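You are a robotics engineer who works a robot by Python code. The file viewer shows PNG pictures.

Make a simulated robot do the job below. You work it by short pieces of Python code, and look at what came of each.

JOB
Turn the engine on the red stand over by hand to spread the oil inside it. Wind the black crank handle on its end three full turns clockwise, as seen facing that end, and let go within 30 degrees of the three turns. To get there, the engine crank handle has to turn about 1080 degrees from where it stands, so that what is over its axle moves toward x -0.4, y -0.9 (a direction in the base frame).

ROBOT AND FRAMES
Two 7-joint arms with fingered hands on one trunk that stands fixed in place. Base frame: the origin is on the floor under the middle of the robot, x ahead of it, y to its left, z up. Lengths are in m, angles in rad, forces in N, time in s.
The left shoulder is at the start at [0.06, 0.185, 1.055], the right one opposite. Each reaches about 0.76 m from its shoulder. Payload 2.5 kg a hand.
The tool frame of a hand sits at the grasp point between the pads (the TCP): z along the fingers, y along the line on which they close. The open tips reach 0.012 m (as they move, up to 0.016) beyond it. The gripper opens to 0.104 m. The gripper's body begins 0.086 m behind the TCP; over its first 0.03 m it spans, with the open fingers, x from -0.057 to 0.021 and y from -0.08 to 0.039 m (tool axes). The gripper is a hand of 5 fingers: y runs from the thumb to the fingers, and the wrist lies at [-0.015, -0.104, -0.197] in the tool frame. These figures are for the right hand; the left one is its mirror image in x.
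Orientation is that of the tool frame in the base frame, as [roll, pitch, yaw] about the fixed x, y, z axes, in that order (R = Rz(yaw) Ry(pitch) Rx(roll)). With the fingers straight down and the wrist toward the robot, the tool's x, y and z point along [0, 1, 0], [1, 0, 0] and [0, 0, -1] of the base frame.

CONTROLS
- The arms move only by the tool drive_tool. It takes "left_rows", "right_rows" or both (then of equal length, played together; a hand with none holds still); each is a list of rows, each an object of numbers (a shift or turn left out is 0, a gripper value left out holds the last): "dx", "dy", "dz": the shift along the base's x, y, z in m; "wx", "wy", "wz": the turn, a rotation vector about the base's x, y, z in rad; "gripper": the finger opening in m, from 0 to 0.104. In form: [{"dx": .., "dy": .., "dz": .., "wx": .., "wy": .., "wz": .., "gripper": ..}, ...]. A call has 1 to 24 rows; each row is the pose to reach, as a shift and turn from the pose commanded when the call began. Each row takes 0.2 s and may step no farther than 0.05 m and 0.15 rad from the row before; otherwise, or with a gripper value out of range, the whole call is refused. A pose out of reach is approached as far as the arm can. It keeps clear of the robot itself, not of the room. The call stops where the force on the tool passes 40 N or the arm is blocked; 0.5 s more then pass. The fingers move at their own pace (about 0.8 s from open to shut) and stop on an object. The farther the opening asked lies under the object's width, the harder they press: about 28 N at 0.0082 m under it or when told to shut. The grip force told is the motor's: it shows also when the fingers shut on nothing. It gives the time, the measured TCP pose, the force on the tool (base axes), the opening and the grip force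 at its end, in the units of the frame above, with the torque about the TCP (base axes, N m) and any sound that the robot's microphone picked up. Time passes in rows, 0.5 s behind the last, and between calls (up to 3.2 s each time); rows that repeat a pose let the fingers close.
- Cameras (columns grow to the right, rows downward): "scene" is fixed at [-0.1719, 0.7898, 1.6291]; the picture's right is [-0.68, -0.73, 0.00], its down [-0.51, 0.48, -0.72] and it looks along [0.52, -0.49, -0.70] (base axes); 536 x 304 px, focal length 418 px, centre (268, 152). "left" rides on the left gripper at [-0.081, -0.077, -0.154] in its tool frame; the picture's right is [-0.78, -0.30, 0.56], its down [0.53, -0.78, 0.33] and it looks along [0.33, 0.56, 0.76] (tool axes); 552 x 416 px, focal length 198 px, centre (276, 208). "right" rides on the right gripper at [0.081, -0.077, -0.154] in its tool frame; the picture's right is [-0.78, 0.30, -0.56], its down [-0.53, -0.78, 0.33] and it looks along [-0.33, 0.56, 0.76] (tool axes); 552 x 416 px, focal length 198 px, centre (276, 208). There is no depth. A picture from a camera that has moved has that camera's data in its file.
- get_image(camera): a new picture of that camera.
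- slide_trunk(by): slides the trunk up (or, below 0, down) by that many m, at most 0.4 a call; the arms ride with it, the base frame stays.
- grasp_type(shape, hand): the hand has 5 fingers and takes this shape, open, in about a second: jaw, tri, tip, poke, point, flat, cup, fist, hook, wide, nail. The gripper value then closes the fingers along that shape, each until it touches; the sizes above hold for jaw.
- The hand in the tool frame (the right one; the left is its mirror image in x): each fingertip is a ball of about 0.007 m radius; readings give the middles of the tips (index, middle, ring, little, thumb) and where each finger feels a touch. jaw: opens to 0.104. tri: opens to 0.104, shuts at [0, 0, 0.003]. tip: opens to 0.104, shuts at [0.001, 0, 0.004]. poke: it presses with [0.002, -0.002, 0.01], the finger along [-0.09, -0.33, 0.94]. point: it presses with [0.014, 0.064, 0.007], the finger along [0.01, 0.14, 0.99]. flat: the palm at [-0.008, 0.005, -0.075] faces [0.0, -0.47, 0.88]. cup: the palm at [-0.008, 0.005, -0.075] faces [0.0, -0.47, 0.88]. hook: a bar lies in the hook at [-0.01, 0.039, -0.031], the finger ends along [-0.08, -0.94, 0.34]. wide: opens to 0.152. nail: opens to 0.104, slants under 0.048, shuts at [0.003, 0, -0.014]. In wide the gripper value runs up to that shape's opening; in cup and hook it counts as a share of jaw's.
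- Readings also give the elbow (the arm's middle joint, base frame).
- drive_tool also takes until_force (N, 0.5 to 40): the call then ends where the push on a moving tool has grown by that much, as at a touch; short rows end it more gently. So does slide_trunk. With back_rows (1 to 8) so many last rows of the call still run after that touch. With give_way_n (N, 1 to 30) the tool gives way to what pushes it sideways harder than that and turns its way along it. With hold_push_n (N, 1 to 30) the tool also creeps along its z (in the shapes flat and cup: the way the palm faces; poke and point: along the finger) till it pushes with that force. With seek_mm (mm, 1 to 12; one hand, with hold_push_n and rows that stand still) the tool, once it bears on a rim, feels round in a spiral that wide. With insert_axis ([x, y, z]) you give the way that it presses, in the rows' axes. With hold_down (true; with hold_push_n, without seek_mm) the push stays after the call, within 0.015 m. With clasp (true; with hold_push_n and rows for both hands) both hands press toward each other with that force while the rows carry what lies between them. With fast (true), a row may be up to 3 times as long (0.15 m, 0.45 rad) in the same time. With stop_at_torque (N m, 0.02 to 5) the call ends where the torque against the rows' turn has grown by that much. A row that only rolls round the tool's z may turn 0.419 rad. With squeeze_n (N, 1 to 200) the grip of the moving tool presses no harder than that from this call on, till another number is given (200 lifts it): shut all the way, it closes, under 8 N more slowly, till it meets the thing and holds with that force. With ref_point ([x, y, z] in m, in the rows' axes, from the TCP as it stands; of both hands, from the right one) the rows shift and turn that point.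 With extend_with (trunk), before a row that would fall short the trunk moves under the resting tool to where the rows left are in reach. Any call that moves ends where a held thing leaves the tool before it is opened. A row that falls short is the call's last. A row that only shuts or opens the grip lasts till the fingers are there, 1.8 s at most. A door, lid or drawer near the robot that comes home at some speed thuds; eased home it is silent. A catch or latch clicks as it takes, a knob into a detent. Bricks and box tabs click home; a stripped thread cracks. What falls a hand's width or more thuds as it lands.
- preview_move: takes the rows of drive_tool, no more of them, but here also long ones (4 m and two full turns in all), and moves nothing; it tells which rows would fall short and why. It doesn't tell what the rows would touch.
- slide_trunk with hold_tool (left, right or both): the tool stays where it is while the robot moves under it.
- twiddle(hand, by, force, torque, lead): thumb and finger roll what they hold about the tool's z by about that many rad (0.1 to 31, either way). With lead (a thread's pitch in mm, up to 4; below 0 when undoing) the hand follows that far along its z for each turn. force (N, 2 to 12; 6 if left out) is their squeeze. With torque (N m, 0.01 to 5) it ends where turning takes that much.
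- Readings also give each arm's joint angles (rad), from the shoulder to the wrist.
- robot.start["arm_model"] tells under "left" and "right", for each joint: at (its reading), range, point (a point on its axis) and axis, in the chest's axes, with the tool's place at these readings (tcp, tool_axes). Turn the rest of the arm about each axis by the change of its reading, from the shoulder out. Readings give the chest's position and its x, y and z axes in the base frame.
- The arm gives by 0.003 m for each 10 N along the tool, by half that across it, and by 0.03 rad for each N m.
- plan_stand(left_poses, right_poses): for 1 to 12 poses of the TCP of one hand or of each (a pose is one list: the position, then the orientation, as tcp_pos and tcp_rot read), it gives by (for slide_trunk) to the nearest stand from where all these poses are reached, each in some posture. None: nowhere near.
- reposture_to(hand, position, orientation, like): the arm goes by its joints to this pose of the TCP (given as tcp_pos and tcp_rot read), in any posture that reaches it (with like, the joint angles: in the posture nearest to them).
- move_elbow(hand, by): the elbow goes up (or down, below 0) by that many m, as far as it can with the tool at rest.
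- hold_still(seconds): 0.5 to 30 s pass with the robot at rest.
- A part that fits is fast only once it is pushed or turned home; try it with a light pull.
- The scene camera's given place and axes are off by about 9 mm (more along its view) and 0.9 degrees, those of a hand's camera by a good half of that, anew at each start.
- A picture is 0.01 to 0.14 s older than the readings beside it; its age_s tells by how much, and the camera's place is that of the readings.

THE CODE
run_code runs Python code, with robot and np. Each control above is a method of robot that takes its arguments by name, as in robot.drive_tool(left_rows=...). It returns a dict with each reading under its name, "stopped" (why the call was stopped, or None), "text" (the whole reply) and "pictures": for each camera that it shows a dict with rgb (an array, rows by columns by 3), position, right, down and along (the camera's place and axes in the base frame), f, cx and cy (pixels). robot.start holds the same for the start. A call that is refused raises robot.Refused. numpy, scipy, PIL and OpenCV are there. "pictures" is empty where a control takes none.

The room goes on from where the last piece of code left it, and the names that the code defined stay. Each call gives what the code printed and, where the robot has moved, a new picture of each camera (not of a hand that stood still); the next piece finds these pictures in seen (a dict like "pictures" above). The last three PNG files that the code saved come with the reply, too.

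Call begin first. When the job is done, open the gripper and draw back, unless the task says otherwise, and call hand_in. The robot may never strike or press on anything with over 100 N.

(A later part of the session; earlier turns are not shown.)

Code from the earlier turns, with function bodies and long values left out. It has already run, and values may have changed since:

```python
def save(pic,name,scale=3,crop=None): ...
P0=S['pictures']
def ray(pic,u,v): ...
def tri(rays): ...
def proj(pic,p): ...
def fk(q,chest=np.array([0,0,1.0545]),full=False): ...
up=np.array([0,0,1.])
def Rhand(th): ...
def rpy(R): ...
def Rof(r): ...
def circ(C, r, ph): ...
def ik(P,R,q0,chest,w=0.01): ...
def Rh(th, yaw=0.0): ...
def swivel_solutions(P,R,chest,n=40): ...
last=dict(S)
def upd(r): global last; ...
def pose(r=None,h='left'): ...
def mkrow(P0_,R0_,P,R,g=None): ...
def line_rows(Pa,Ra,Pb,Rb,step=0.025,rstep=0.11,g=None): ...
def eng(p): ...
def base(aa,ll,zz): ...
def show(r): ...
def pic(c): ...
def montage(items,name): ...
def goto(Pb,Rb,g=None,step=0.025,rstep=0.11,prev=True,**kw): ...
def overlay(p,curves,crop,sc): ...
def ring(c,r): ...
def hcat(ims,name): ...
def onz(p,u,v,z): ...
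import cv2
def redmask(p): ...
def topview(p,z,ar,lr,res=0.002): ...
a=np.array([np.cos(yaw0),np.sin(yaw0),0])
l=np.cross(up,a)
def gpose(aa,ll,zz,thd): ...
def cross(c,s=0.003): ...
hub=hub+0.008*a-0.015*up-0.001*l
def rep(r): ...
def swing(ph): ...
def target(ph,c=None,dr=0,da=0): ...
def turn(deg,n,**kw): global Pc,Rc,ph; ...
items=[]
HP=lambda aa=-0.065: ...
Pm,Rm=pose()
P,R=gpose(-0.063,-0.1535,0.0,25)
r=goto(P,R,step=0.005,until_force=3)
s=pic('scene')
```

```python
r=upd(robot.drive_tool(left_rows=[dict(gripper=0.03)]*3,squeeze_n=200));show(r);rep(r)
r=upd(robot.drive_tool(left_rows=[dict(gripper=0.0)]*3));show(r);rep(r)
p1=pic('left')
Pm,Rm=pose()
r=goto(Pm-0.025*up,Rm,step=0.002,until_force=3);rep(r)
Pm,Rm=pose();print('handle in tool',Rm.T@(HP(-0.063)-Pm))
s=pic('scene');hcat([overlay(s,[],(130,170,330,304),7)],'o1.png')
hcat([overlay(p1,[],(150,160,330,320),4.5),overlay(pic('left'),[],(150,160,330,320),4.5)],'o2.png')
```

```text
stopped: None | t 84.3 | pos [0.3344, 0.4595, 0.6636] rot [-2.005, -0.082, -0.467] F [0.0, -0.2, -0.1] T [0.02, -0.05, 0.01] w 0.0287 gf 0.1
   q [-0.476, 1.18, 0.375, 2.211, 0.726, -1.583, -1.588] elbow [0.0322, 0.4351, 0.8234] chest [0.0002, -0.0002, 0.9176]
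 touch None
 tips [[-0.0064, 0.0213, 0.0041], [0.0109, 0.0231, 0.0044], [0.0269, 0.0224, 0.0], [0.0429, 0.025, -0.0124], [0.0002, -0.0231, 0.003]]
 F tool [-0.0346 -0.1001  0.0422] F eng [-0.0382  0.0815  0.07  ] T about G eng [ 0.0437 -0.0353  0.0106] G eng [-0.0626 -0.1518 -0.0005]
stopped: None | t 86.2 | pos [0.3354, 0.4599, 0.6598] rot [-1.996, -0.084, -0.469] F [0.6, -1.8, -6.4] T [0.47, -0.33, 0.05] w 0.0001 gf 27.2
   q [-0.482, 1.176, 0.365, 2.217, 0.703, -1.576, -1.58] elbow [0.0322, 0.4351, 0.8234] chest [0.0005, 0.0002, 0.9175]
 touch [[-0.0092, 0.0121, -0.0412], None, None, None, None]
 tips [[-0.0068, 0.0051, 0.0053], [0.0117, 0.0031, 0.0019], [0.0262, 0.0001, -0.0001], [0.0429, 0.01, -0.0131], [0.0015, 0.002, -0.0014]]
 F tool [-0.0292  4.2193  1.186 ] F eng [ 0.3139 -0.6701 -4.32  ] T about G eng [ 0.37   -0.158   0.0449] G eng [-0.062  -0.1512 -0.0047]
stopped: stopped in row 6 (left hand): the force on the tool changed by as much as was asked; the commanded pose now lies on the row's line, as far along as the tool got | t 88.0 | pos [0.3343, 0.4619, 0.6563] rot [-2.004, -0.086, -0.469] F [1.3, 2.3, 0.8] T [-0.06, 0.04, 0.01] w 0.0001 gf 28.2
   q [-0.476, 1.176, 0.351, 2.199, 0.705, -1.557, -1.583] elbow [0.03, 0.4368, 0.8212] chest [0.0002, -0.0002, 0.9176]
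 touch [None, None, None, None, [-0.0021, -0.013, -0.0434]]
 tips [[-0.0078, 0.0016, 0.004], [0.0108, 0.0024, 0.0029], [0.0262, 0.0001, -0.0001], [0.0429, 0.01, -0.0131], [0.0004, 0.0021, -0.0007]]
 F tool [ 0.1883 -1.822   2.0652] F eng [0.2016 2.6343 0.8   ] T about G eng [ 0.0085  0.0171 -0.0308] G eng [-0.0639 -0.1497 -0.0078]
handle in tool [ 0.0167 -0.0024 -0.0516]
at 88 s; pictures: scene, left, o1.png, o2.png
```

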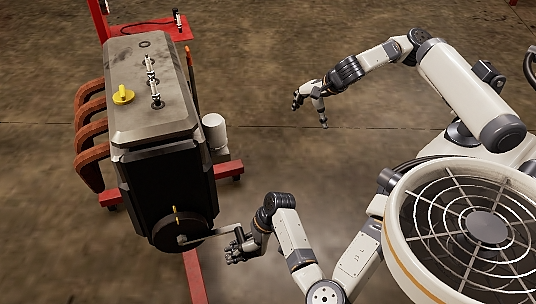

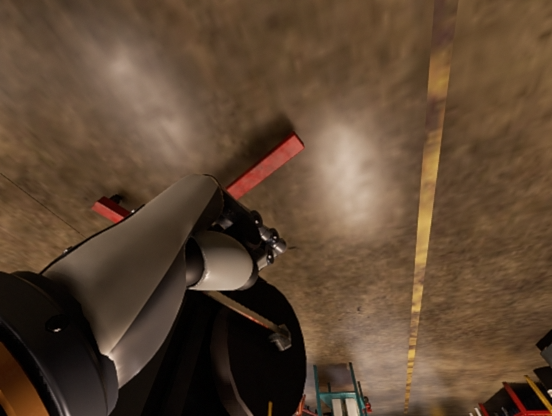

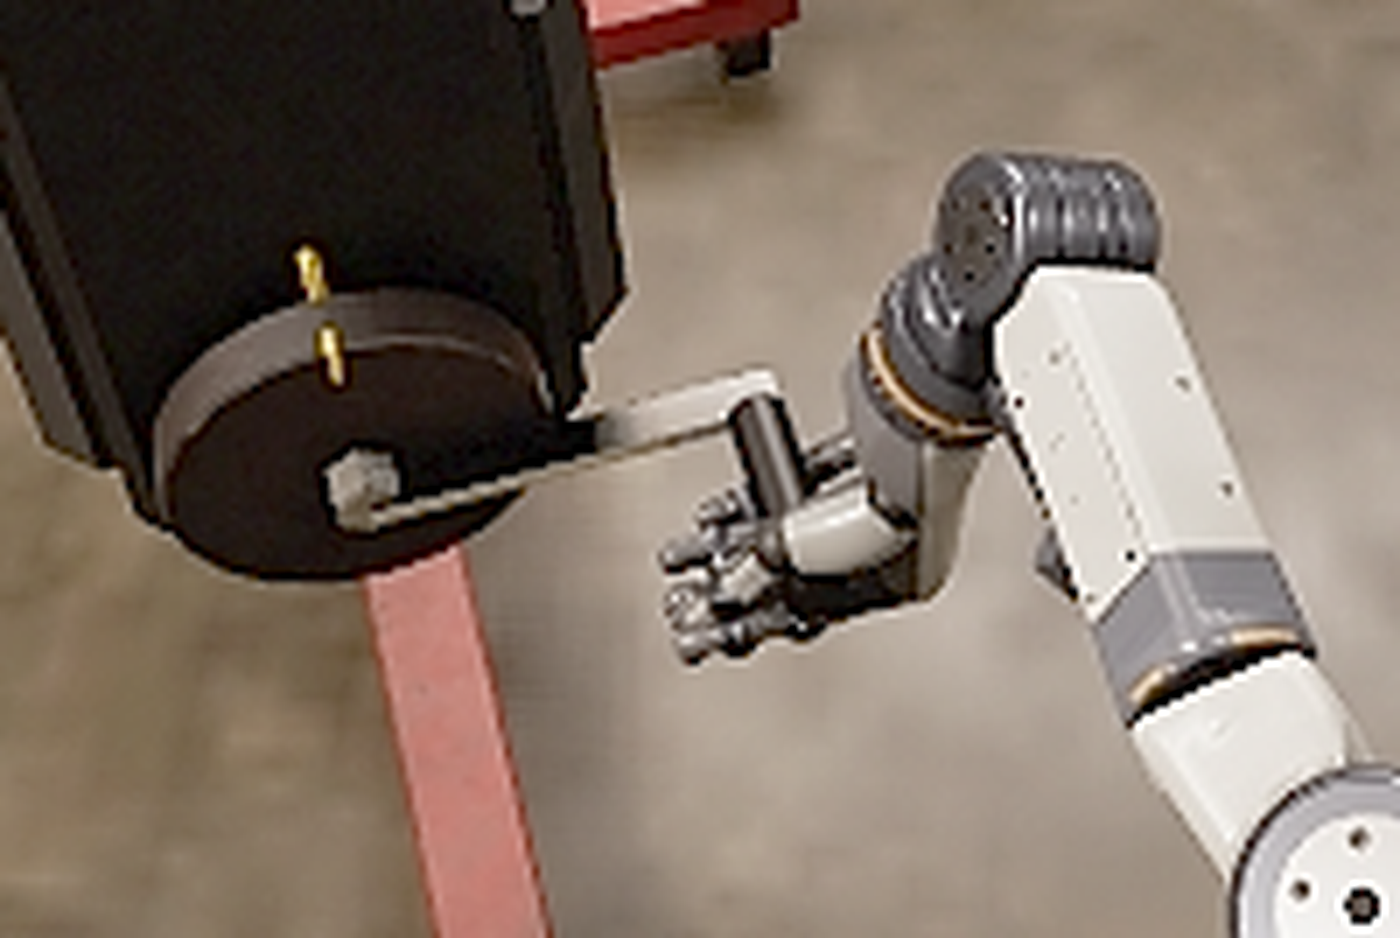

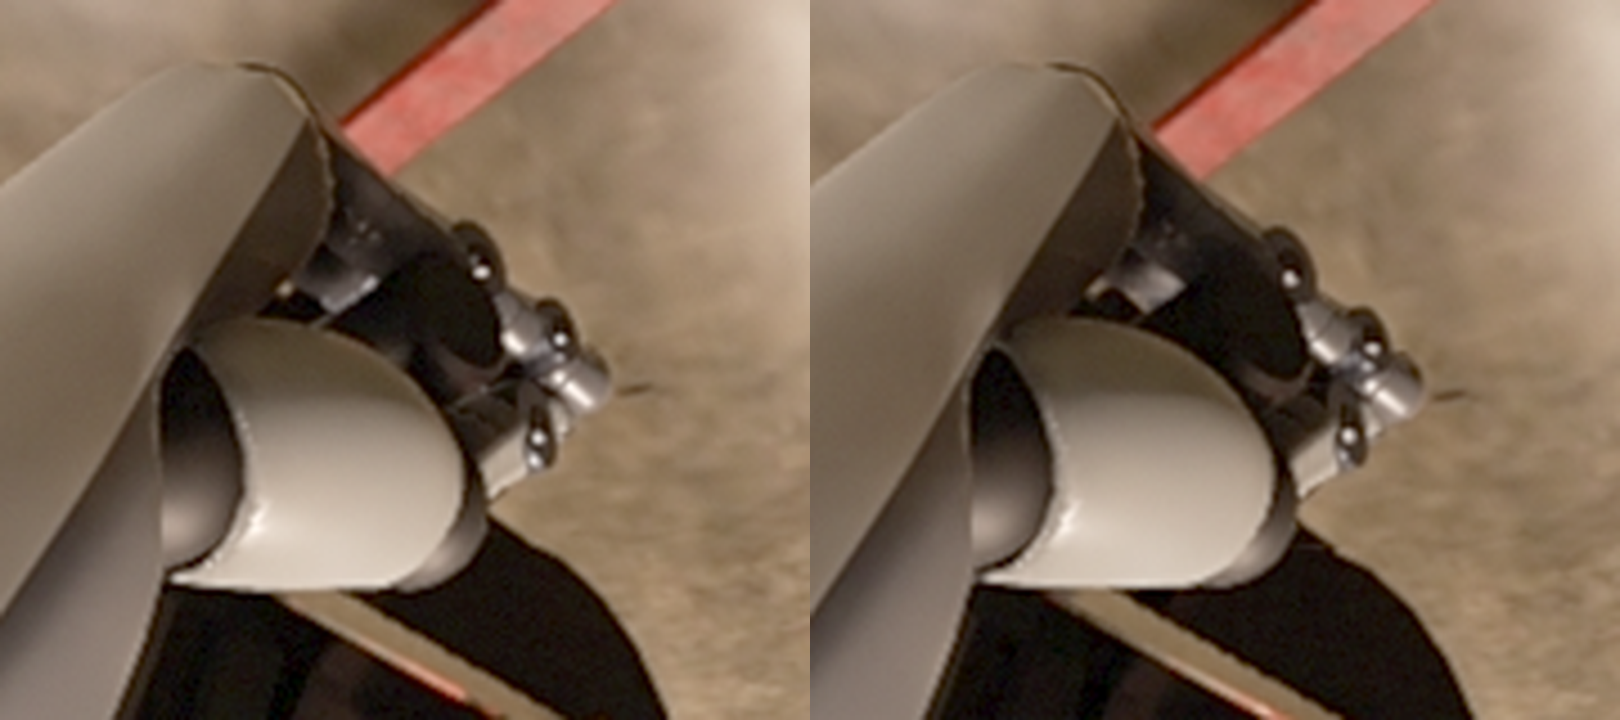

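```python
G=np.array([0.015,-0.001,-0.047])
Pc,Rc=pose();Rc0=Rc.copy()
g0=eng(Pc+Rc@G);print(g0)
cir=dict(a=g0[0],l=g0[1]+0.151,z=g0[2],r=0.151,ta=0.0,tz=0.0)
ph=0.0;LOG=[]
for i in range(5):
    r=turn(2.5,3)
    print('   ',r.get('left_touch'),r['left_fingertips'][4])
    if r['stopped'] or np.linalg.norm(r['left_wrist_force'])>28: break
s=pic('scene');hcat([overlay(s,[],(130,170,330,304),7)],'o1.png')
```

```text
[-0.0643 -0.1498 -0.0034]
ph 2.5 meas 1.0 g [-0.063  -0.1503 -0.0059] rad 0.1515 | Fr -4.5 Ft -7.3 Fa -0.3 | T 0.01 0.14 -0.05 | w 0.0001 gf 28.1 []
    [None, None, None, None, [-0.0009, -0.0148, -0.0452]] [0.0004, 0.0021, -0.0007]
ph 5.0 meas 2.3 g [-0.0619 -0.1493 -0.0094] rad 0.1505 | Fr -4.1 Ft -17.2 Fa -4.3 | T -0.06 0.28 -0.04 | w 0.0001 gf 28.2 []
    [None, None, None, None, [-0.0034, -0.0182, -0.053]] [0.001, 0.0011, -0.0004]
ph 7.5 meas 4.5 g [-0.0624 -0.1493 -0.0151] rad 0.1509 | Fr -4.2 Ft -18.2 Fa -1.7 | T 0.00 0.38 -0.03 | w 0.0001 gf 28.7 []
    [None, None, None, None, [-0.0037, -0.0181, -0.0523]] [0.001, 0.0011, -0.0004]
ph 10.0 meas 6.8 g [-0.0606 -0.1476 -0.0212] rad 0.1498 | Fr -4.1 Ft -18.1 Fa -2.2 | T -0.01 0.31 -0.04 | w 0.0001 gf 28.4 []
    [None, None, None, None, [-0.0026, -0.0182, -0.0531]] [0.001, 0.0011, -0.0004]
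ph 12.5 meas 9.2 g [-0.0613 -0.1462 -0.0272] rad 0.1493 | Fr -4.0 Ft -18.1 Fa -1.4 | T 0.04 0.30 -0.02 | w 0.0001 gf 28.4 []
    [None, None, None, None, [-0.0032, -0.0189, -0.0523]] [0.001, 0.0011, -0.0004]
at 93 s; pictures: scene, left, o1.png
```

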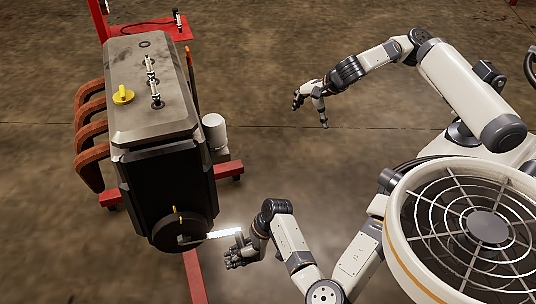

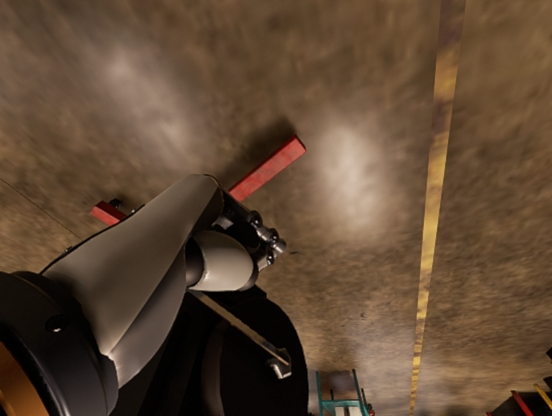

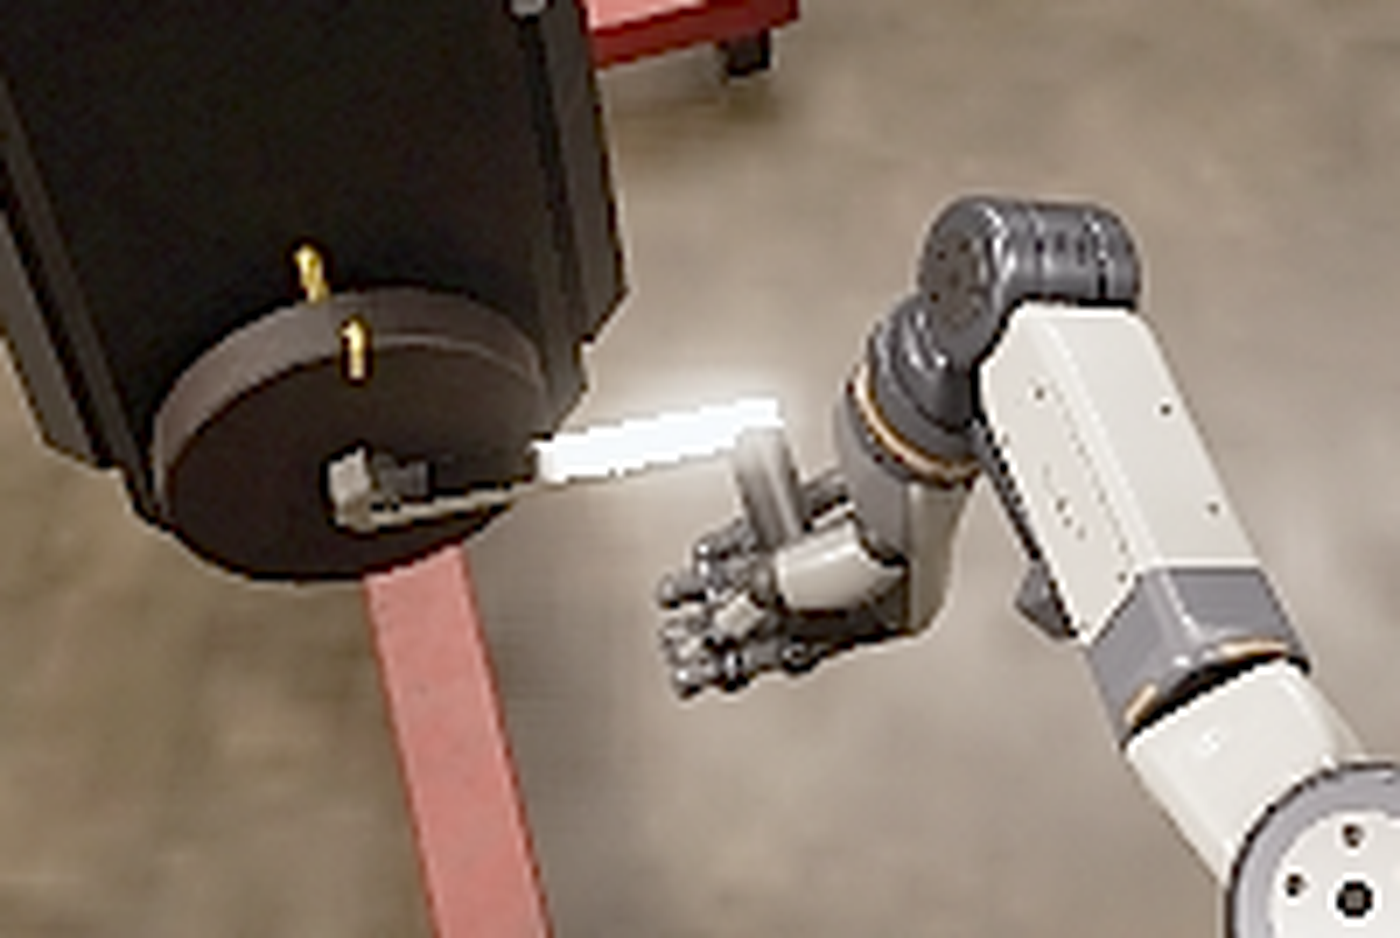

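```python
rows=[mkrow(Pc,Rc,*target(ph+p_)) for p_ in np.radians(np.arange(1,25)*15)]
print(robot.preview_move(left_rows=rows)['text'].split('\n')[0])
SC=[(ph,s)]
def run(total,step,n,fmax=29,frmax=14):
    for i in range(int(round(total/step))):
        r=turn(step,n)
        print('   ',r.get('left_touch'),'thumb',r['left_fingertips'][4],'mid',r['left_fingertips'][1])
        d=LOG[-1];d['touch']=r.get('left_touch');d['q']=r['left_joint angles'];d['pose']=pose(r)
        if r['stopped'] or np.linalg.norm(r['left_wrist_force'])>fmax or abs(d['Fr'])>frmax or abs(d['Fa'])>12: 
            print('halt');return False
    return True
run(77.5,7.75,4)
s=pic('scene');SC.append((ph,s));hcat([overlay(s,[],(130,170,330,304),7)],'o1.png')
```

```text
every row is in reach
ph 20.2 meas 16.9 g [-0.0623 -0.1406 -0.0465] rad 0.1482 | Fr -8.1 Ft -17.9 Fa 1.0 | T -0.01 0.37 -0.00 | w 0.0001 gf 27.8 []
    [None, None, None, None, [-0.0028, -0.0181, -0.0542]] thumb [0.001, 0.0011, -0.0004] mid [0.0108, 0.0024, 0.0029]
ph 28.0 meas 24.5 g [-0.0613 -0.1333 -0.0646] rad 0.1477 | Fr -7.0 Ft -18.3 Fa 0.0 | T -0.05 0.45 0.06 | w 0.0001 gf 28.3 []
    [None, None, None, None, [-0.0042, -0.0172, -0.058]] thumb [0.001, 0.0011, -0.0004] mid [0.0108, 0.0024, 0.0029]
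ph 35.8 meas 32.4 g [-0.0613 -0.1241 -0.0827] rad 0.1482 | Fr -6.5 Ft -18.1 Fa -1.0 | T -0.08 0.41 0.04 | w 0.0001 gf 28.4 []
    [None, None, None, None, [-0.0064, -0.017, -0.0618]] thumb [0.001, 0.0011, -0.0004] mid [0.0108, 0.0024, 0.0029]
ph 43.5 meas 40.1 g [-0.0611 -0.112  -0.0985] rad 0.1478 | Fr -9.7 Ft -17.6 Fa -3.1 | T -0.04 0.43 0.12 | w 0.0001 gf 28.2 []
    [None, None, None, None, [-0.0062, -0.0166, -0.0621]] thumb [0.001, 0.0011, -0.0004] mid [0.0108, 0.0024, 0.0029]
ph 51.3 meas 47.8 g [-0.0611 -0.0987 -0.1135] rad 0.1486 | Fr -7.8 Ft -17.3 Fa 0.2 | T 0.01 0.43 0.20 | w 0.0001 gf 27.6 []
    [None, None, None, None, [-0.0081, -0.0167, -0.0625]] thumb [0.001, 0.0011, -0.0004] mid [0.0108, 0.0024, 0.0029]
ph 59.0 meas 56.0 g [-0.061  -0.0793 -0.1226] rad 0.1438 | Fr -16.4 Ft -17.1 Fa -0.5 | T -0.25 0.63 0.18 | w 0.0001 gf 27.7 []
    [None, None, None, None, [-0.0085, -0.015, -0.07]] thumb [0.001, 0.0011, -0.0004] mid [0.0108, 0.0024, 0.0029]
halt
at 103 s; pictures: scene, left, o1.png
```

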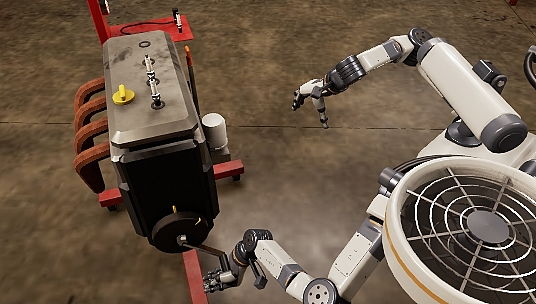

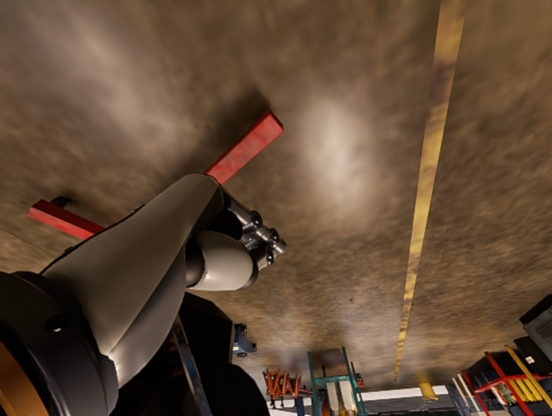

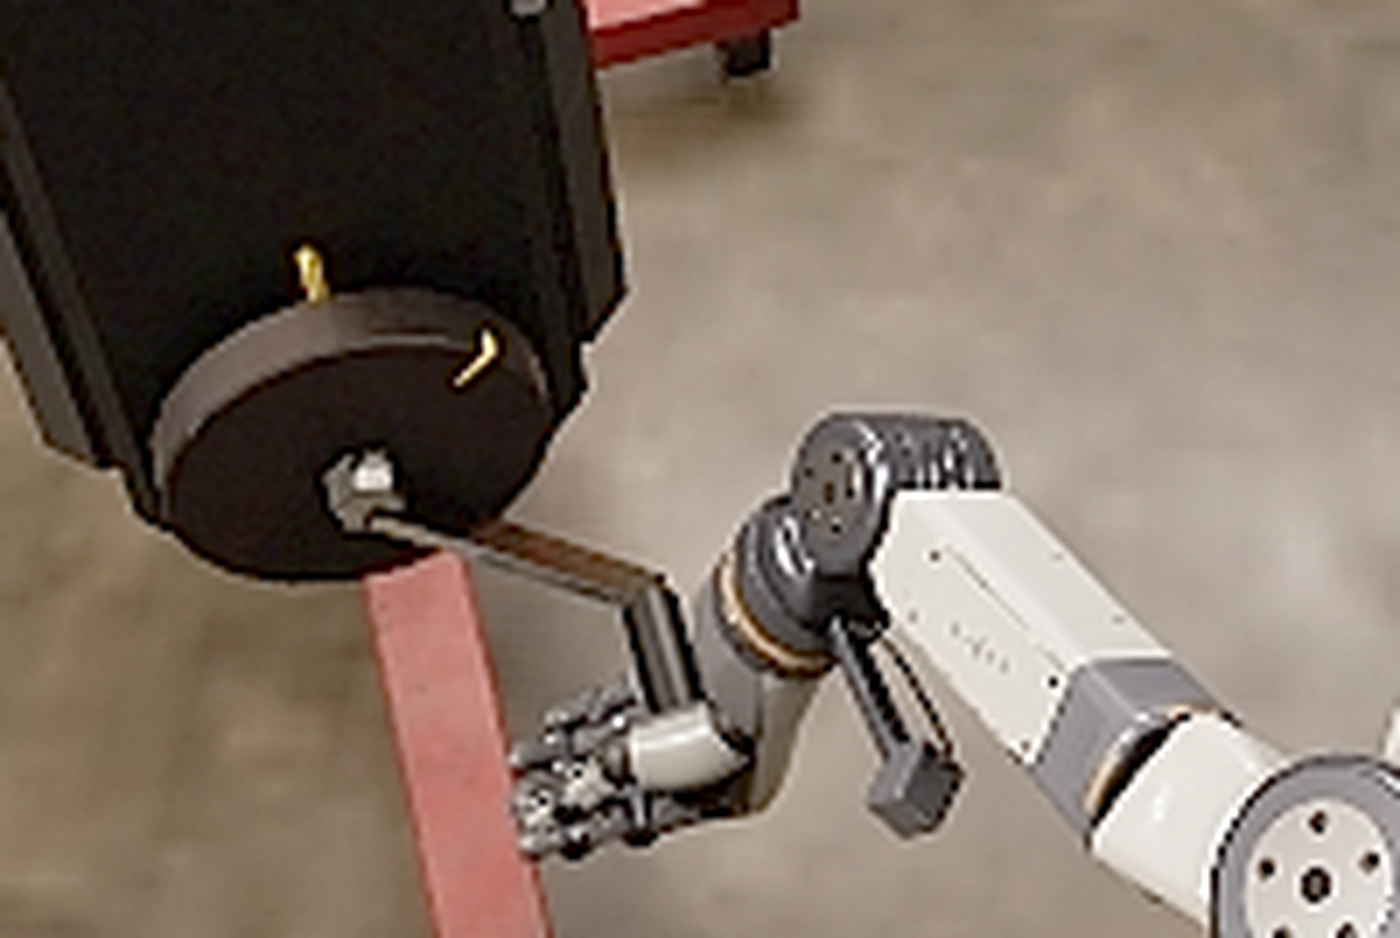

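```python
def onplane(p,u,v,aa):
    o,d=ray(p,u,v);t=(aa-(o-hub)@a)/(d@a);return eng(o+t*d)
AF=0.010
cen=onplane(P0['scene'],181.4,236.1,AF);print('pulley centre as the scene camera has it',cen)
def mark_angle(p,dbg=False):
    x=np.asarray(p['rgb']).astype(float)
    angs=np.radians(np.arange(0,360,1.0));rr=np.linspace(0.054,0.069,8)
    X=hub+AF*a+(cen[1]-rr[None,:,None]*np.sin(angs)[:,None,None])*l+(cen[2]+rr[None,:,None]*np.cos(angs)[:,None,None])*up
    q=X-p['position'];zz=q@p['along']
    u=p['cx']+p['f']*(q@p['right'])/zz-0.5;v=p['cy']+p['f']*(q@p['down'])/zz-0.5
    y=(np.minimum(x[...,0],x[...,1]*1.2)-x[...,2]).astype(np.float32)
    s_=cv2.remap(y,u.astype(np.float32),v.astype(np.float32),cv2.INTER_LINEAR).mean(1)
    k=int(np.argmax(s_));idx=np.arange(k-5,k+6);w=np.clip(s_[idx%360]-0.5*s_[k],0,None)
    return float((idx*w).sum()/w.sum()),float(s_[k])
print('start',mark_angle(P0['scene']))
for p_,s_ in SC: print(np.degrees(p_),mark_angle(s_))
for d in LOG[5:]:
    Pm,Rm=d['pose'];t=np.array(d['touch'][4])+np.array([0,0.011,0.001]);h=eng(Pm+Rm@t)
    print(round(d['ph'],1),h,np.hypot(h[1]-cir['l'],h[2]-cir['z']),np.degrees(np.arctan2(-(h[2]-cir['z']),-(h[1]-cir['l']))))
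print(cir)
```

```text
pulley centre as the scene camera has it [ 0.01   -0.0032  0.0037]
start (358.986629786356, 64.5277099609375)
12.5 (7.39120598597278, 77.5787582397461)
59.00000000000001 (51.4170085936306, 60.55083084106445)
20.2 [-0.0809 -0.143  -0.0399] 0.14870699801822554 14.213916787181576
28.0 [-0.0814 -0.1395 -0.0573] 0.1506071956078456 20.991686318695372
35.8 [-0.0838 -0.1339 -0.0743] 0.15253127158763677 27.712319151473643
43.5 [-0.0833 -0.1226 -0.0907] 0.15150448683398535 35.208971093824395
51.3 [-0.0853 -0.1097 -0.1057] 0.15091159007102553 42.72462534538605
59.0 [-0.0861 -0.098  -0.1143] 0.14878055364431722 48.22880876401077
{'a': np.float64(-0.06426728744448541), 'l': np.float64(0.0011556669422272403), 'z': np.float64(-0.0033505414519385823), 'r': 0.151, 'ta': 0.0, 'tz': 0.0}
at 103 s; pictures: none, as the robot has not moved
```

```python
off=np.zeros(3)   # admittance offset, base axes
true=52.4;PATH=[]
def step(deg,n,gain=0.0003,swingf=None):
    global ph,Pc,Rc,off,true,Flast
    t=np.radians(true+deg*0.0)
    er=-l*np.cos(t)-up*np.sin(t)
    F=Flast
    do=gain*(F@er)*er+0.00015*(F@a)*a*(abs(F@a)>2)
    T=[]
    for k in range(1,n+1):
        P,R=target(ph+np.radians(deg)*k/n);T.append((P+off+do*min(1,2*k/n),R))
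    r=upd(robot.drive_tool(left_rows=[mkrow(Pc,Rc,*t_) for t_ in T]))
    Pm,Rm=pose(r)
    if r['stopped']:
        print('STOP',r['stopped']);Pc,Rc=Pm,Rm
    else:
        ph+=np.radians(deg);off=off+do;Pc,Rc=T[-1]
    s=pic('scene');m,q=mark_angle(s);m+=1.0
    exp=true+deg;mm=exp+(m-exp+180)%360-180
    ok=q>25 and abs(mm-exp)<max(12,deg)
    true=mm if ok else exp
    t=np.radians(true);er=-l*np.cos(t)-up*np.sin(t);et=l*np.sin(t)-up*np.cos(t)
    F=np.array(r['left_wrist_force']);Flast=F
    hp=base(cir['a'],cir['l'],cir['z'])+cir['r']*er
    Tq=np.array(r['left_wrist_torque'])-np.cross(hp-Pm,F)
    ht=Rm.T@(hp-Pm)
    tch={n_:np.round(np.array(x)*1000).astype(int).tolist() for n_,x in zip('imrlT',r.get('left_touch') or []) if x}
    print('cmd %.0f true %.1f%s | Fr %.1f Ft %.1f Fa %.1f | T %.2f %.2f %.2f | h %s off %s | w %.4f %s'%(np.degrees(ph),true,'' if ok else '?',F@er,F@et,F@a,Tq@a,Tq@l,Tq[2],np.round(ht*1000).astype(int),np.round(np.array([off@a,off@l,off[2]])*1000,1),r['left_grip_width'],tch),[x for x in r['text'].split('\n') if 'sound' in x or 'heard' in x or 'microphone' in x] or '')
    PATH.append(dict(ph=ph,true=true,ok=ok,Pc=Pc.copy(),Rc=Rc.copy(),Pm=Pm,Rm=Rm,F=F,touch=r.get('left_touch'),q=r['left_joint angles'],off=off.copy(),s=s,tips=r['left_fingertips'],Fr=F@er,Ft=F@et))
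    return r
def go(total,st,n,fmax=30):
    for i in range(int(round(total/st))):
        r=step(st,n)
        if r['stopped'] or np.linalg.norm(Flast)>fmax or abs(Flast@a)>12 or r['left_grip_width']>0.006:
            print('halt');return False
    return True
Flast=np.array(last['left_wrist_force'])
go(72,6,3)
show(last)
hcat([overlay(PATH[-1]['s'],[],(110,170,330,304),6)],'o1.png')
```

```text
cmd 65 true 56.9 | Fr -8.3 Ft -17.9 Fa 1.0 | T 0.09 0.44 0.12 | h [ 12   4 -60] off [-0.   2.8  3.6] | w 0.0001 {'T': [-10, -14, -73]} 
cmd 71 true 63.0 | Fr -0.9 Ft -19.0 Fa 0.3 | T 0.15 0.43 0.18 | h [ 13   3 -60] off [-0.   4.2  5.7] | w 0.0001 {'T': [-10, -15, -74]} 
cmd 77 true 69.3 | Fr 0.6 Ft -20.3 Fa 2.2 | T 0.21 0.39 0.09 | h [ 13   3 -59] off [-0.   4.3  6. ] | w 0.0001 {'T': [-10, -14, -77]} 
cmd 83 true 74.7 | Fr 0.9 Ft -20.0 Fa 0.1 | T 0.22 0.39 0.18 | h [ 13   2 -61] off [0.3 4.2 5.8] | w 0.0001 {'T': [-9, -14, -74]} 
cmd 89 true 81.1 | Fr 2.7 Ft -20.4 Fa 1.3 | T 0.33 0.36 0.19 | h [ 13   1 -59] off [0.3 4.1 5.5] | w 0.0001 {'T': [-10, -14, -74]} 
cmd 95 true 87.0 | Fr 1.2 Ft -21.2 Fa 1.8 | T 0.22 0.26 0.10 | h [ 13   1 -58] off [0.3 4.  4.7] | w 0.0001 {'T': [-10, -14, -74]} 
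cmd 101 true 92.7 | Fr 2.8 Ft -21.0 Fa 0.4 | T 0.29 0.28 0.18 | h [ 12   1 -61] off [0.3 4.  4.4] | w 0.0001 {'T': [-10, -14, -74]} 
cmd 107 true 98.9 | Fr 4.2 Ft -21.6 Fa 1.5 | T 0.29 0.17 0.20 | h [ 14   0 -59] off [0.3 4.  3.5] | w 0.0001 {'T': [-10, -13, -75]} 
cmd 113 true 104.9 | Fr 4.7 Ft -21.2 Fa -0.0 | T 0.31 0.13 0.17 | h [ 13  -1 -58] off [0.3 4.2 2.3] | w 0.0001 {'T': [-10, -13, -75]} 
cmd 119 true 110.3 | Fr 4.6 Ft -21.5 Fa 0.4 | T 0.30 0.12 0.12 | h [ 13  -1 -60] off [0.3 4.6 0.9] | w 0.0001 {'T': [-10, -13, -72]} 
cmd 125 true 117.0 | Fr 4.7 Ft -21.2 Fa 0.5 | T 0.31 0.08 0.13 | h [ 14  -2 -59] off [ 0.3  5.1 -0.4] | w 0.0001 {'T': [-10, -13, -73]} 
cmd 131 true 122.5 | Fr 2.4 Ft -21.7 Fa 0.1 | T 0.40 0.06 0.12 | h [ 13  -1 -61] off [ 0.3  5.7 -1.6] | w 0.0001 {'l': [49, 14, -71], 'T': [-10, -13, -74]} 
stopped: None | t 117.9 | pos [0.4434, 0.6886, 0.5503] rot [-1.558, -0.049, -0.505] F [-7.1, -15.5, -13.7] T [1.22, -0.37, -0.03] w 0.0001 gf 27.9
   q [0.422, 0.852, -0.346, 0.696, 0.052, -0.539, -1.864] elbow [0.1554, 0.3808, 0.7597] chest [0.0006, 0.0011, 0.916]
at 118 s; pictures: scene, left, o1.png
```

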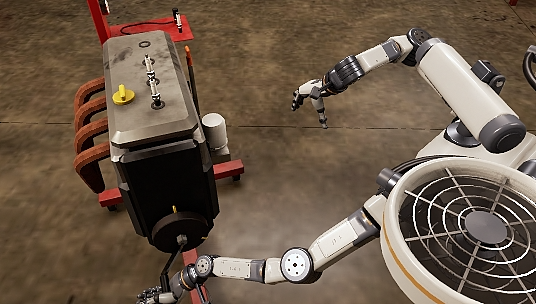

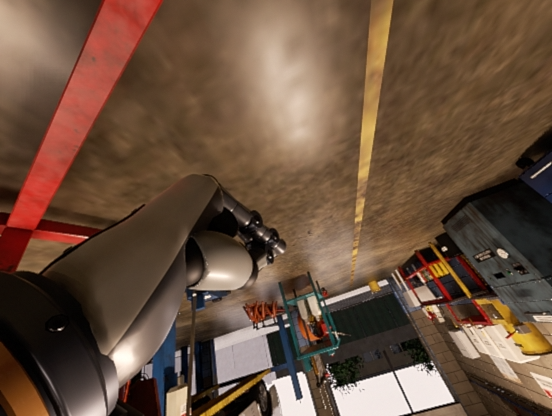

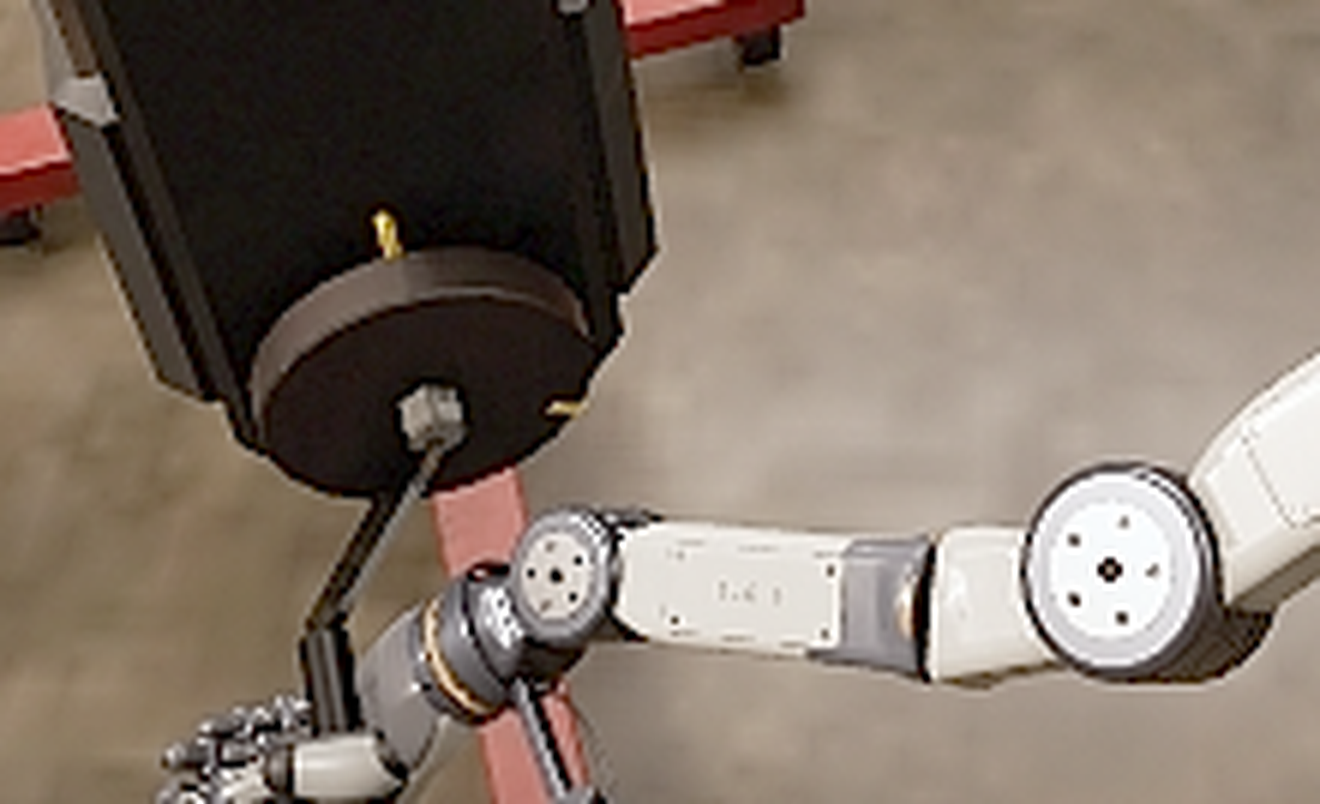

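```python
go(90,6,3)
show(last)
hcat([overlay(PATH[-1]['s'],[],(90,150,330,304),6)],'o1.png')
```

```text
cmd 137 true 128.5 | Fr 5.5 Ft -22.2 Fa 0.8 | T 0.25 -0.05 0.10 | h [ 14  -1 -61] off [ 0.3  6.1 -2.2] | w 0.0001 {'l': [49, 14, -70], 'T': [-10, -12, -75]} 
cmd 143 true 133.7 | Fr 5.3 Ft -22.2 Fa 2.1 | T 0.32 -0.06 0.02 | h [ 14   0 -61] off [ 0.3  7.1 -3.5] | w 0.0001 {'l': [49, 16, -69], 'T': [-10, -12, -73]} 
cmd 149 true 139.9 | Fr 7.5 Ft -21.6 Fa 0.7 | T 0.21 0.01 0.08 | h [ 13  -1 -61] off [ 0.6  8.2 -4.7] | w 0.0001 {'l': [50, 15, -69], 'T': [-10, -11, -72]} 
cmd 155 true 145.5 | Fr 5.1 Ft -22.6 Fa 2.3 | T 0.26 0.01 0.04 | h [ 14   0 -63] off [ 0.6 10.  -6.1] | w 0.0001 {'l': [49, 15, -69], 'T': [-10, -12, -73]} 
cmd 161 true 151.5? | Fr 5.0 Ft -22.8 Fa 0.1 | T 0.24 -0.08 0.04 | h [ 14  -2 -64] off [ 1.  11.2 -7. ] | w 0.0001 {'l': [48, 15, -70], 'T': [-10, -12, -74]} 
cmd 167 true 157.5? | Fr 6.4 Ft -19.9 Fa -0.4 | T 0.03 0.04 0.06 | h [ 14   5 -66] off [ 1.  12.5 -7.7] | w 0.0001 {'l': [49, 15, -67]} 
cmd 173 true 163.5? | Fr 4.7 Ft -22.3 Fa -1.5 | T 0.19 -0.00 0.14 | h [ 14   5 -66] off [ 1.  14.3 -8.5] | w 0.0001 {'l': [49, 16, -68]} 
cmd 179 true 169.5? | Fr 4.5 Ft -18.2 Fa 0.6 | T 0.15 0.18 0.20 | h [ 14   8 -65] off [ 1.  15.7 -8.9] | w 0.0001 {'l': [49, 16, -67]} 
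cmd 185 true 175.5? | Fr 3.7 Ft -22.5 Fa -0.7 | T 0.19 0.33 0.26 | h [ 15   5 -64] off [ 1.  17.  -9.1] | w 0.0001 {'l': [49, 17, -67]} 
cmd 191 true 181.5? | Fr 3.0 Ft -23.1 Fa 2.2 | T 0.14 0.43 0.20 | h [ 14   4 -64] off [ 1.  18.1 -9.2] | w 0.0001 {'l': [48, 17, -64]} 
cmd 197 true 187.5? | Fr 2.6 Ft -22.6 Fa 0.5 | T 0.14 0.73 0.20 | h [ 13   4 -63] off [ 1.3 19.  -9.2] | w 0.0001 {'l': [49, 18, -65]} 
cmd 203 true 193.5? | Fr 3.3 Ft -20.8 Fa 0.2 | T 0.26 0.50 0.12 | h [ 14   5 -60] off [ 1.3 19.7 -9.1] | w 0.0001 {'i': [-9, 15, -61], 'l': [49, 18, -65]} 
cmd 209 true 198.4 | Fr 1.7 Ft -21.4 Fa -0.4 | T 0.16 0.35 -0.06 | h [ 15   7 -59] off [ 1.3 20.7 -8.8] | w 0.0001 {'i': [-8, 16, -62], 'l': [49, 18, -61]} 
cmd 215 true 204.4? | Fr 2.2 Ft -21.4 Fa -0.4 | T 0.14 0.19 -0.09 | h [ 14   8 -59] off [ 1.3 21.2 -8.7] | w 0.0001 {'i': [-10, 15, -59], 'l': [49, 18, -61]} 
cmd 221 true 210.4? | Fr 0.0 Ft -21.0 Fa -1.8 | T 0.14 0.09 -0.08 | h [ 13   6 -56] off [ 1.3 21.8 -8.4] | w 0.0001 {'i': [-9, 15, -57], 'l': [49, 19, -61]} 
stopped: None | t 133.4 | pos [0.4619, 0.7278, 0.7632] rot [-1.51, -0.043, -0.509] F [2.9, 10.4, -18.1] T [1.25, -0.29, -0.08] w 0.0001 gf 28.2
   q [0.593, 1.178, -0.286, 1.052, 0.431, -0.941, -2.238] elbow [0.1399, 0.4294, 0.8376] chest [0.0014, 0.0013, 0.916]
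at 134 s; pictures: scene, left, o1.png
```

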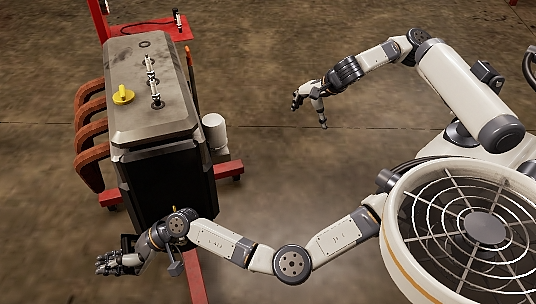

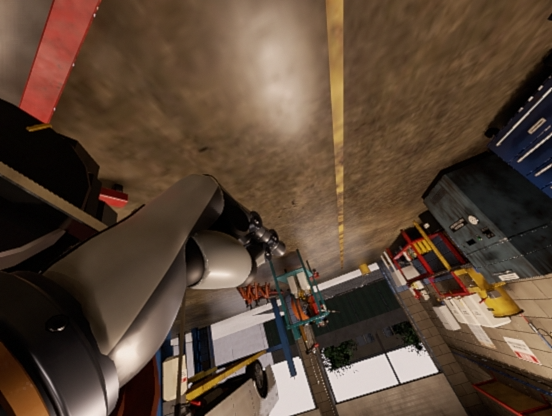

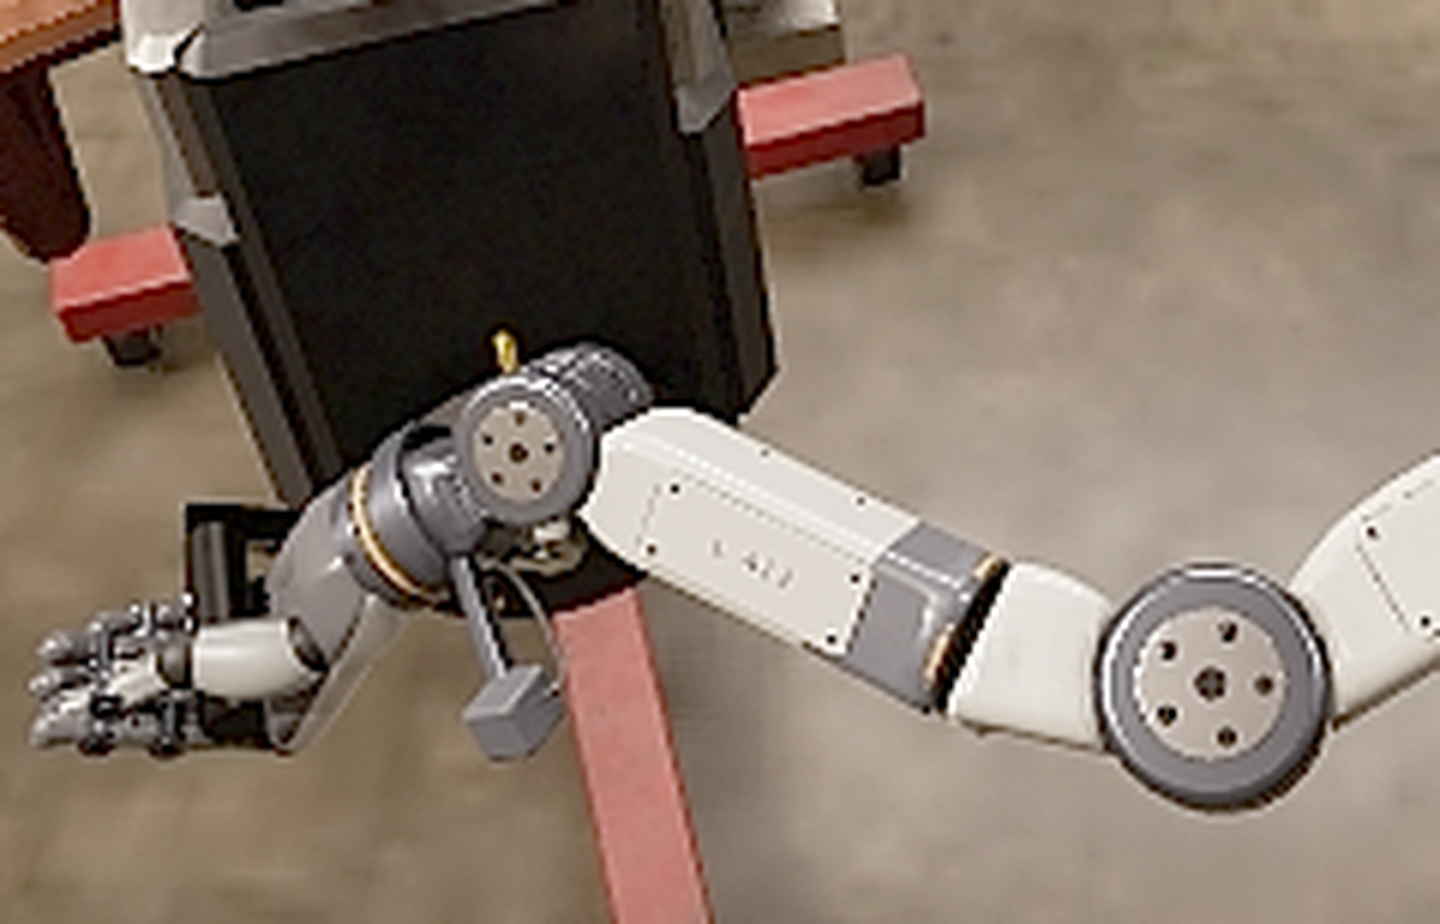

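```python
go(72,6,3,fmax=28)
show(last);print(last['left_fingertips'])
hcat([overlay(PATH[-1]['s'],[],(90,120,330,304),6)],'o1.png')
```

```text
cmd 227 true 216.4? | Fr -0.1 Ft -20.8 Fa -0.4 | T 0.25 -0.05 -0.19 | h [ 14   6 -54] off [ 1.3 21.8 -8.4] | w 0.0001 {'i': [-9, 15, -56], 'l': [49, 18, -57]} 
cmd 233 true 222.4? | Fr -3.3 Ft -19.8 Fa -1.7 | T 0.19 -0.15 -0.22 | h [ 13   4 -51] off [ 1.3 21.8 -8.4] | w 0.0001 {'i': [-9, 14, -51], 'l': [49, 18, -52]} 
cmd 239 true 228.4? | Fr -1.8 Ft -17.5 Fa -0.9 | T 0.36 -0.27 -0.24 | h [ 13   1 -49] off [ 1.3 21.  -9.1] | w 0.0001 {'i': [-9, 13, -46], 'l': [50, 16, -47], 'T': [-1, -8, -44]} 
cmd 245 true 234.4? | Fr -3.5 Ft -20.6 Fa 0.7 | T 0.11 -0.24 -0.30 | h [ 13   1 -49] off [ 1.3 20.7 -9.5] | w 0.0001 {'i': [-9, 13, -46], 'l': [50, 16, -43], 'T': [-1, -8, -41]} 
cmd 251 true 240.4? | Fr 1.7 Ft -21.4 Fa 0.7 | T 0.20 -0.20 -0.27 | h [ 12  -1 -48] off [  1.3  20.1 -10.3] | w 0.0001 {'i': [-9, 14, -43], 'l': [50, 16, -38], 'T': [-1, -9, -40]} 
cmd 257 true 246.4? | Fr 3.2 Ft -21.5 Fa 1.6 | T 0.21 -0.17 -0.32 | h [ 13   0 -47] off [ 1.3 20.3 -9.9] | w 0.0001 {'i': [-8, 12, -41], 'l': [49, 15, -36], 'T': [0, -9, -38]} 
cmd 263 true 252.4? | Fr 7.5 Ft -22.6 Fa 5.3 | T 0.35 -0.06 -0.43 | h [ 12   1 -47] off [ 1.3 20.7 -9. ] | w 0.0001 {'i': [-8, 12, -42], 'l': [49, 16, -37], 'T': [0, -9, -35]} 
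cmd 269 true 258.4? | Fr 4.8 Ft -21.7 Fa 1.6 | T 0.27 -0.07 -0.38 | h [ 13   2 -47] off [ 2.1 21.4 -6.9] | w 0.0001 {'i': [-8, 12, -40], 'l': [49, 16, -35], 'T': [0, -9, -38]} 
cmd 275 true 264.4? | Fr 6.6 Ft -21.3 Fa 0.2 | T 0.26 0.00 -0.30 | h [ 12   3 -49] off [ 2.1 21.7 -5.5] | w 0.0001 {'i': [-8, 12, -38], 'l': [49, 15, -35], 'T': [-1, -10, -36]} 
cmd 281 true 263.8 | Fr 10.6 Ft -21.8 Fa -0.4 | T 0.27 0.00 -0.31 | h [ 11   1 -31] off [ 2.1 21.9 -3.5] | w 0.0001 {'i': [-8, 12, -39], 'l': [49, 15, -35], 'T': [1, -9, -36]} 
cmd 287 true 269.8 | Fr 8.8 Ft -21.2 Fa -1.8 | T 0.18 0.05 -0.31 | h [ 11   0 -31] off [ 2.1 22.2 -0.3] | w 0.0001 {'i': [-8, 12, -39], 'l': [48, 15, -35], 'T': [0, -10, -36]} 
cmd 293 true 276.0 | Fr 9.6 Ft -19.8 Fa -1.4 | T 0.07 0.08 -0.27 | h [ 11  -2 -32] off [ 2.1 22.2  2.3] | w 0.0001 {'i': [-8, 11, -39], 'l': [50, 16, -34], 'T': [0, -10, -36]} 
stopped: None | t 147.4 | pos [0.3899, 0.5725, 0.8176] rot [-1.826, -0.088, -0.495] F [6.7, 17.5, 11.6] T [-0.46, 0.18, -0.15] w 0.0001 gf 28.4
   q [0.351, 1.85, -0.379, 1.831, 1.182, -1.23, -1.744] elbow [0.0541, 0.4496, 0.9857] chest [-0.0006, 0.0002, 0.9146]
[[-0.0061, -0.0004, 0.0027], [0.0128, 0.0006, 0.0029], [0.0264, -0.0009, -0.0005], [0.0425, 0.0103, -0.0124], [0.0018, 0.0048, -0.0009]]
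at 147 s; pictures: scene, left, o1.png
```

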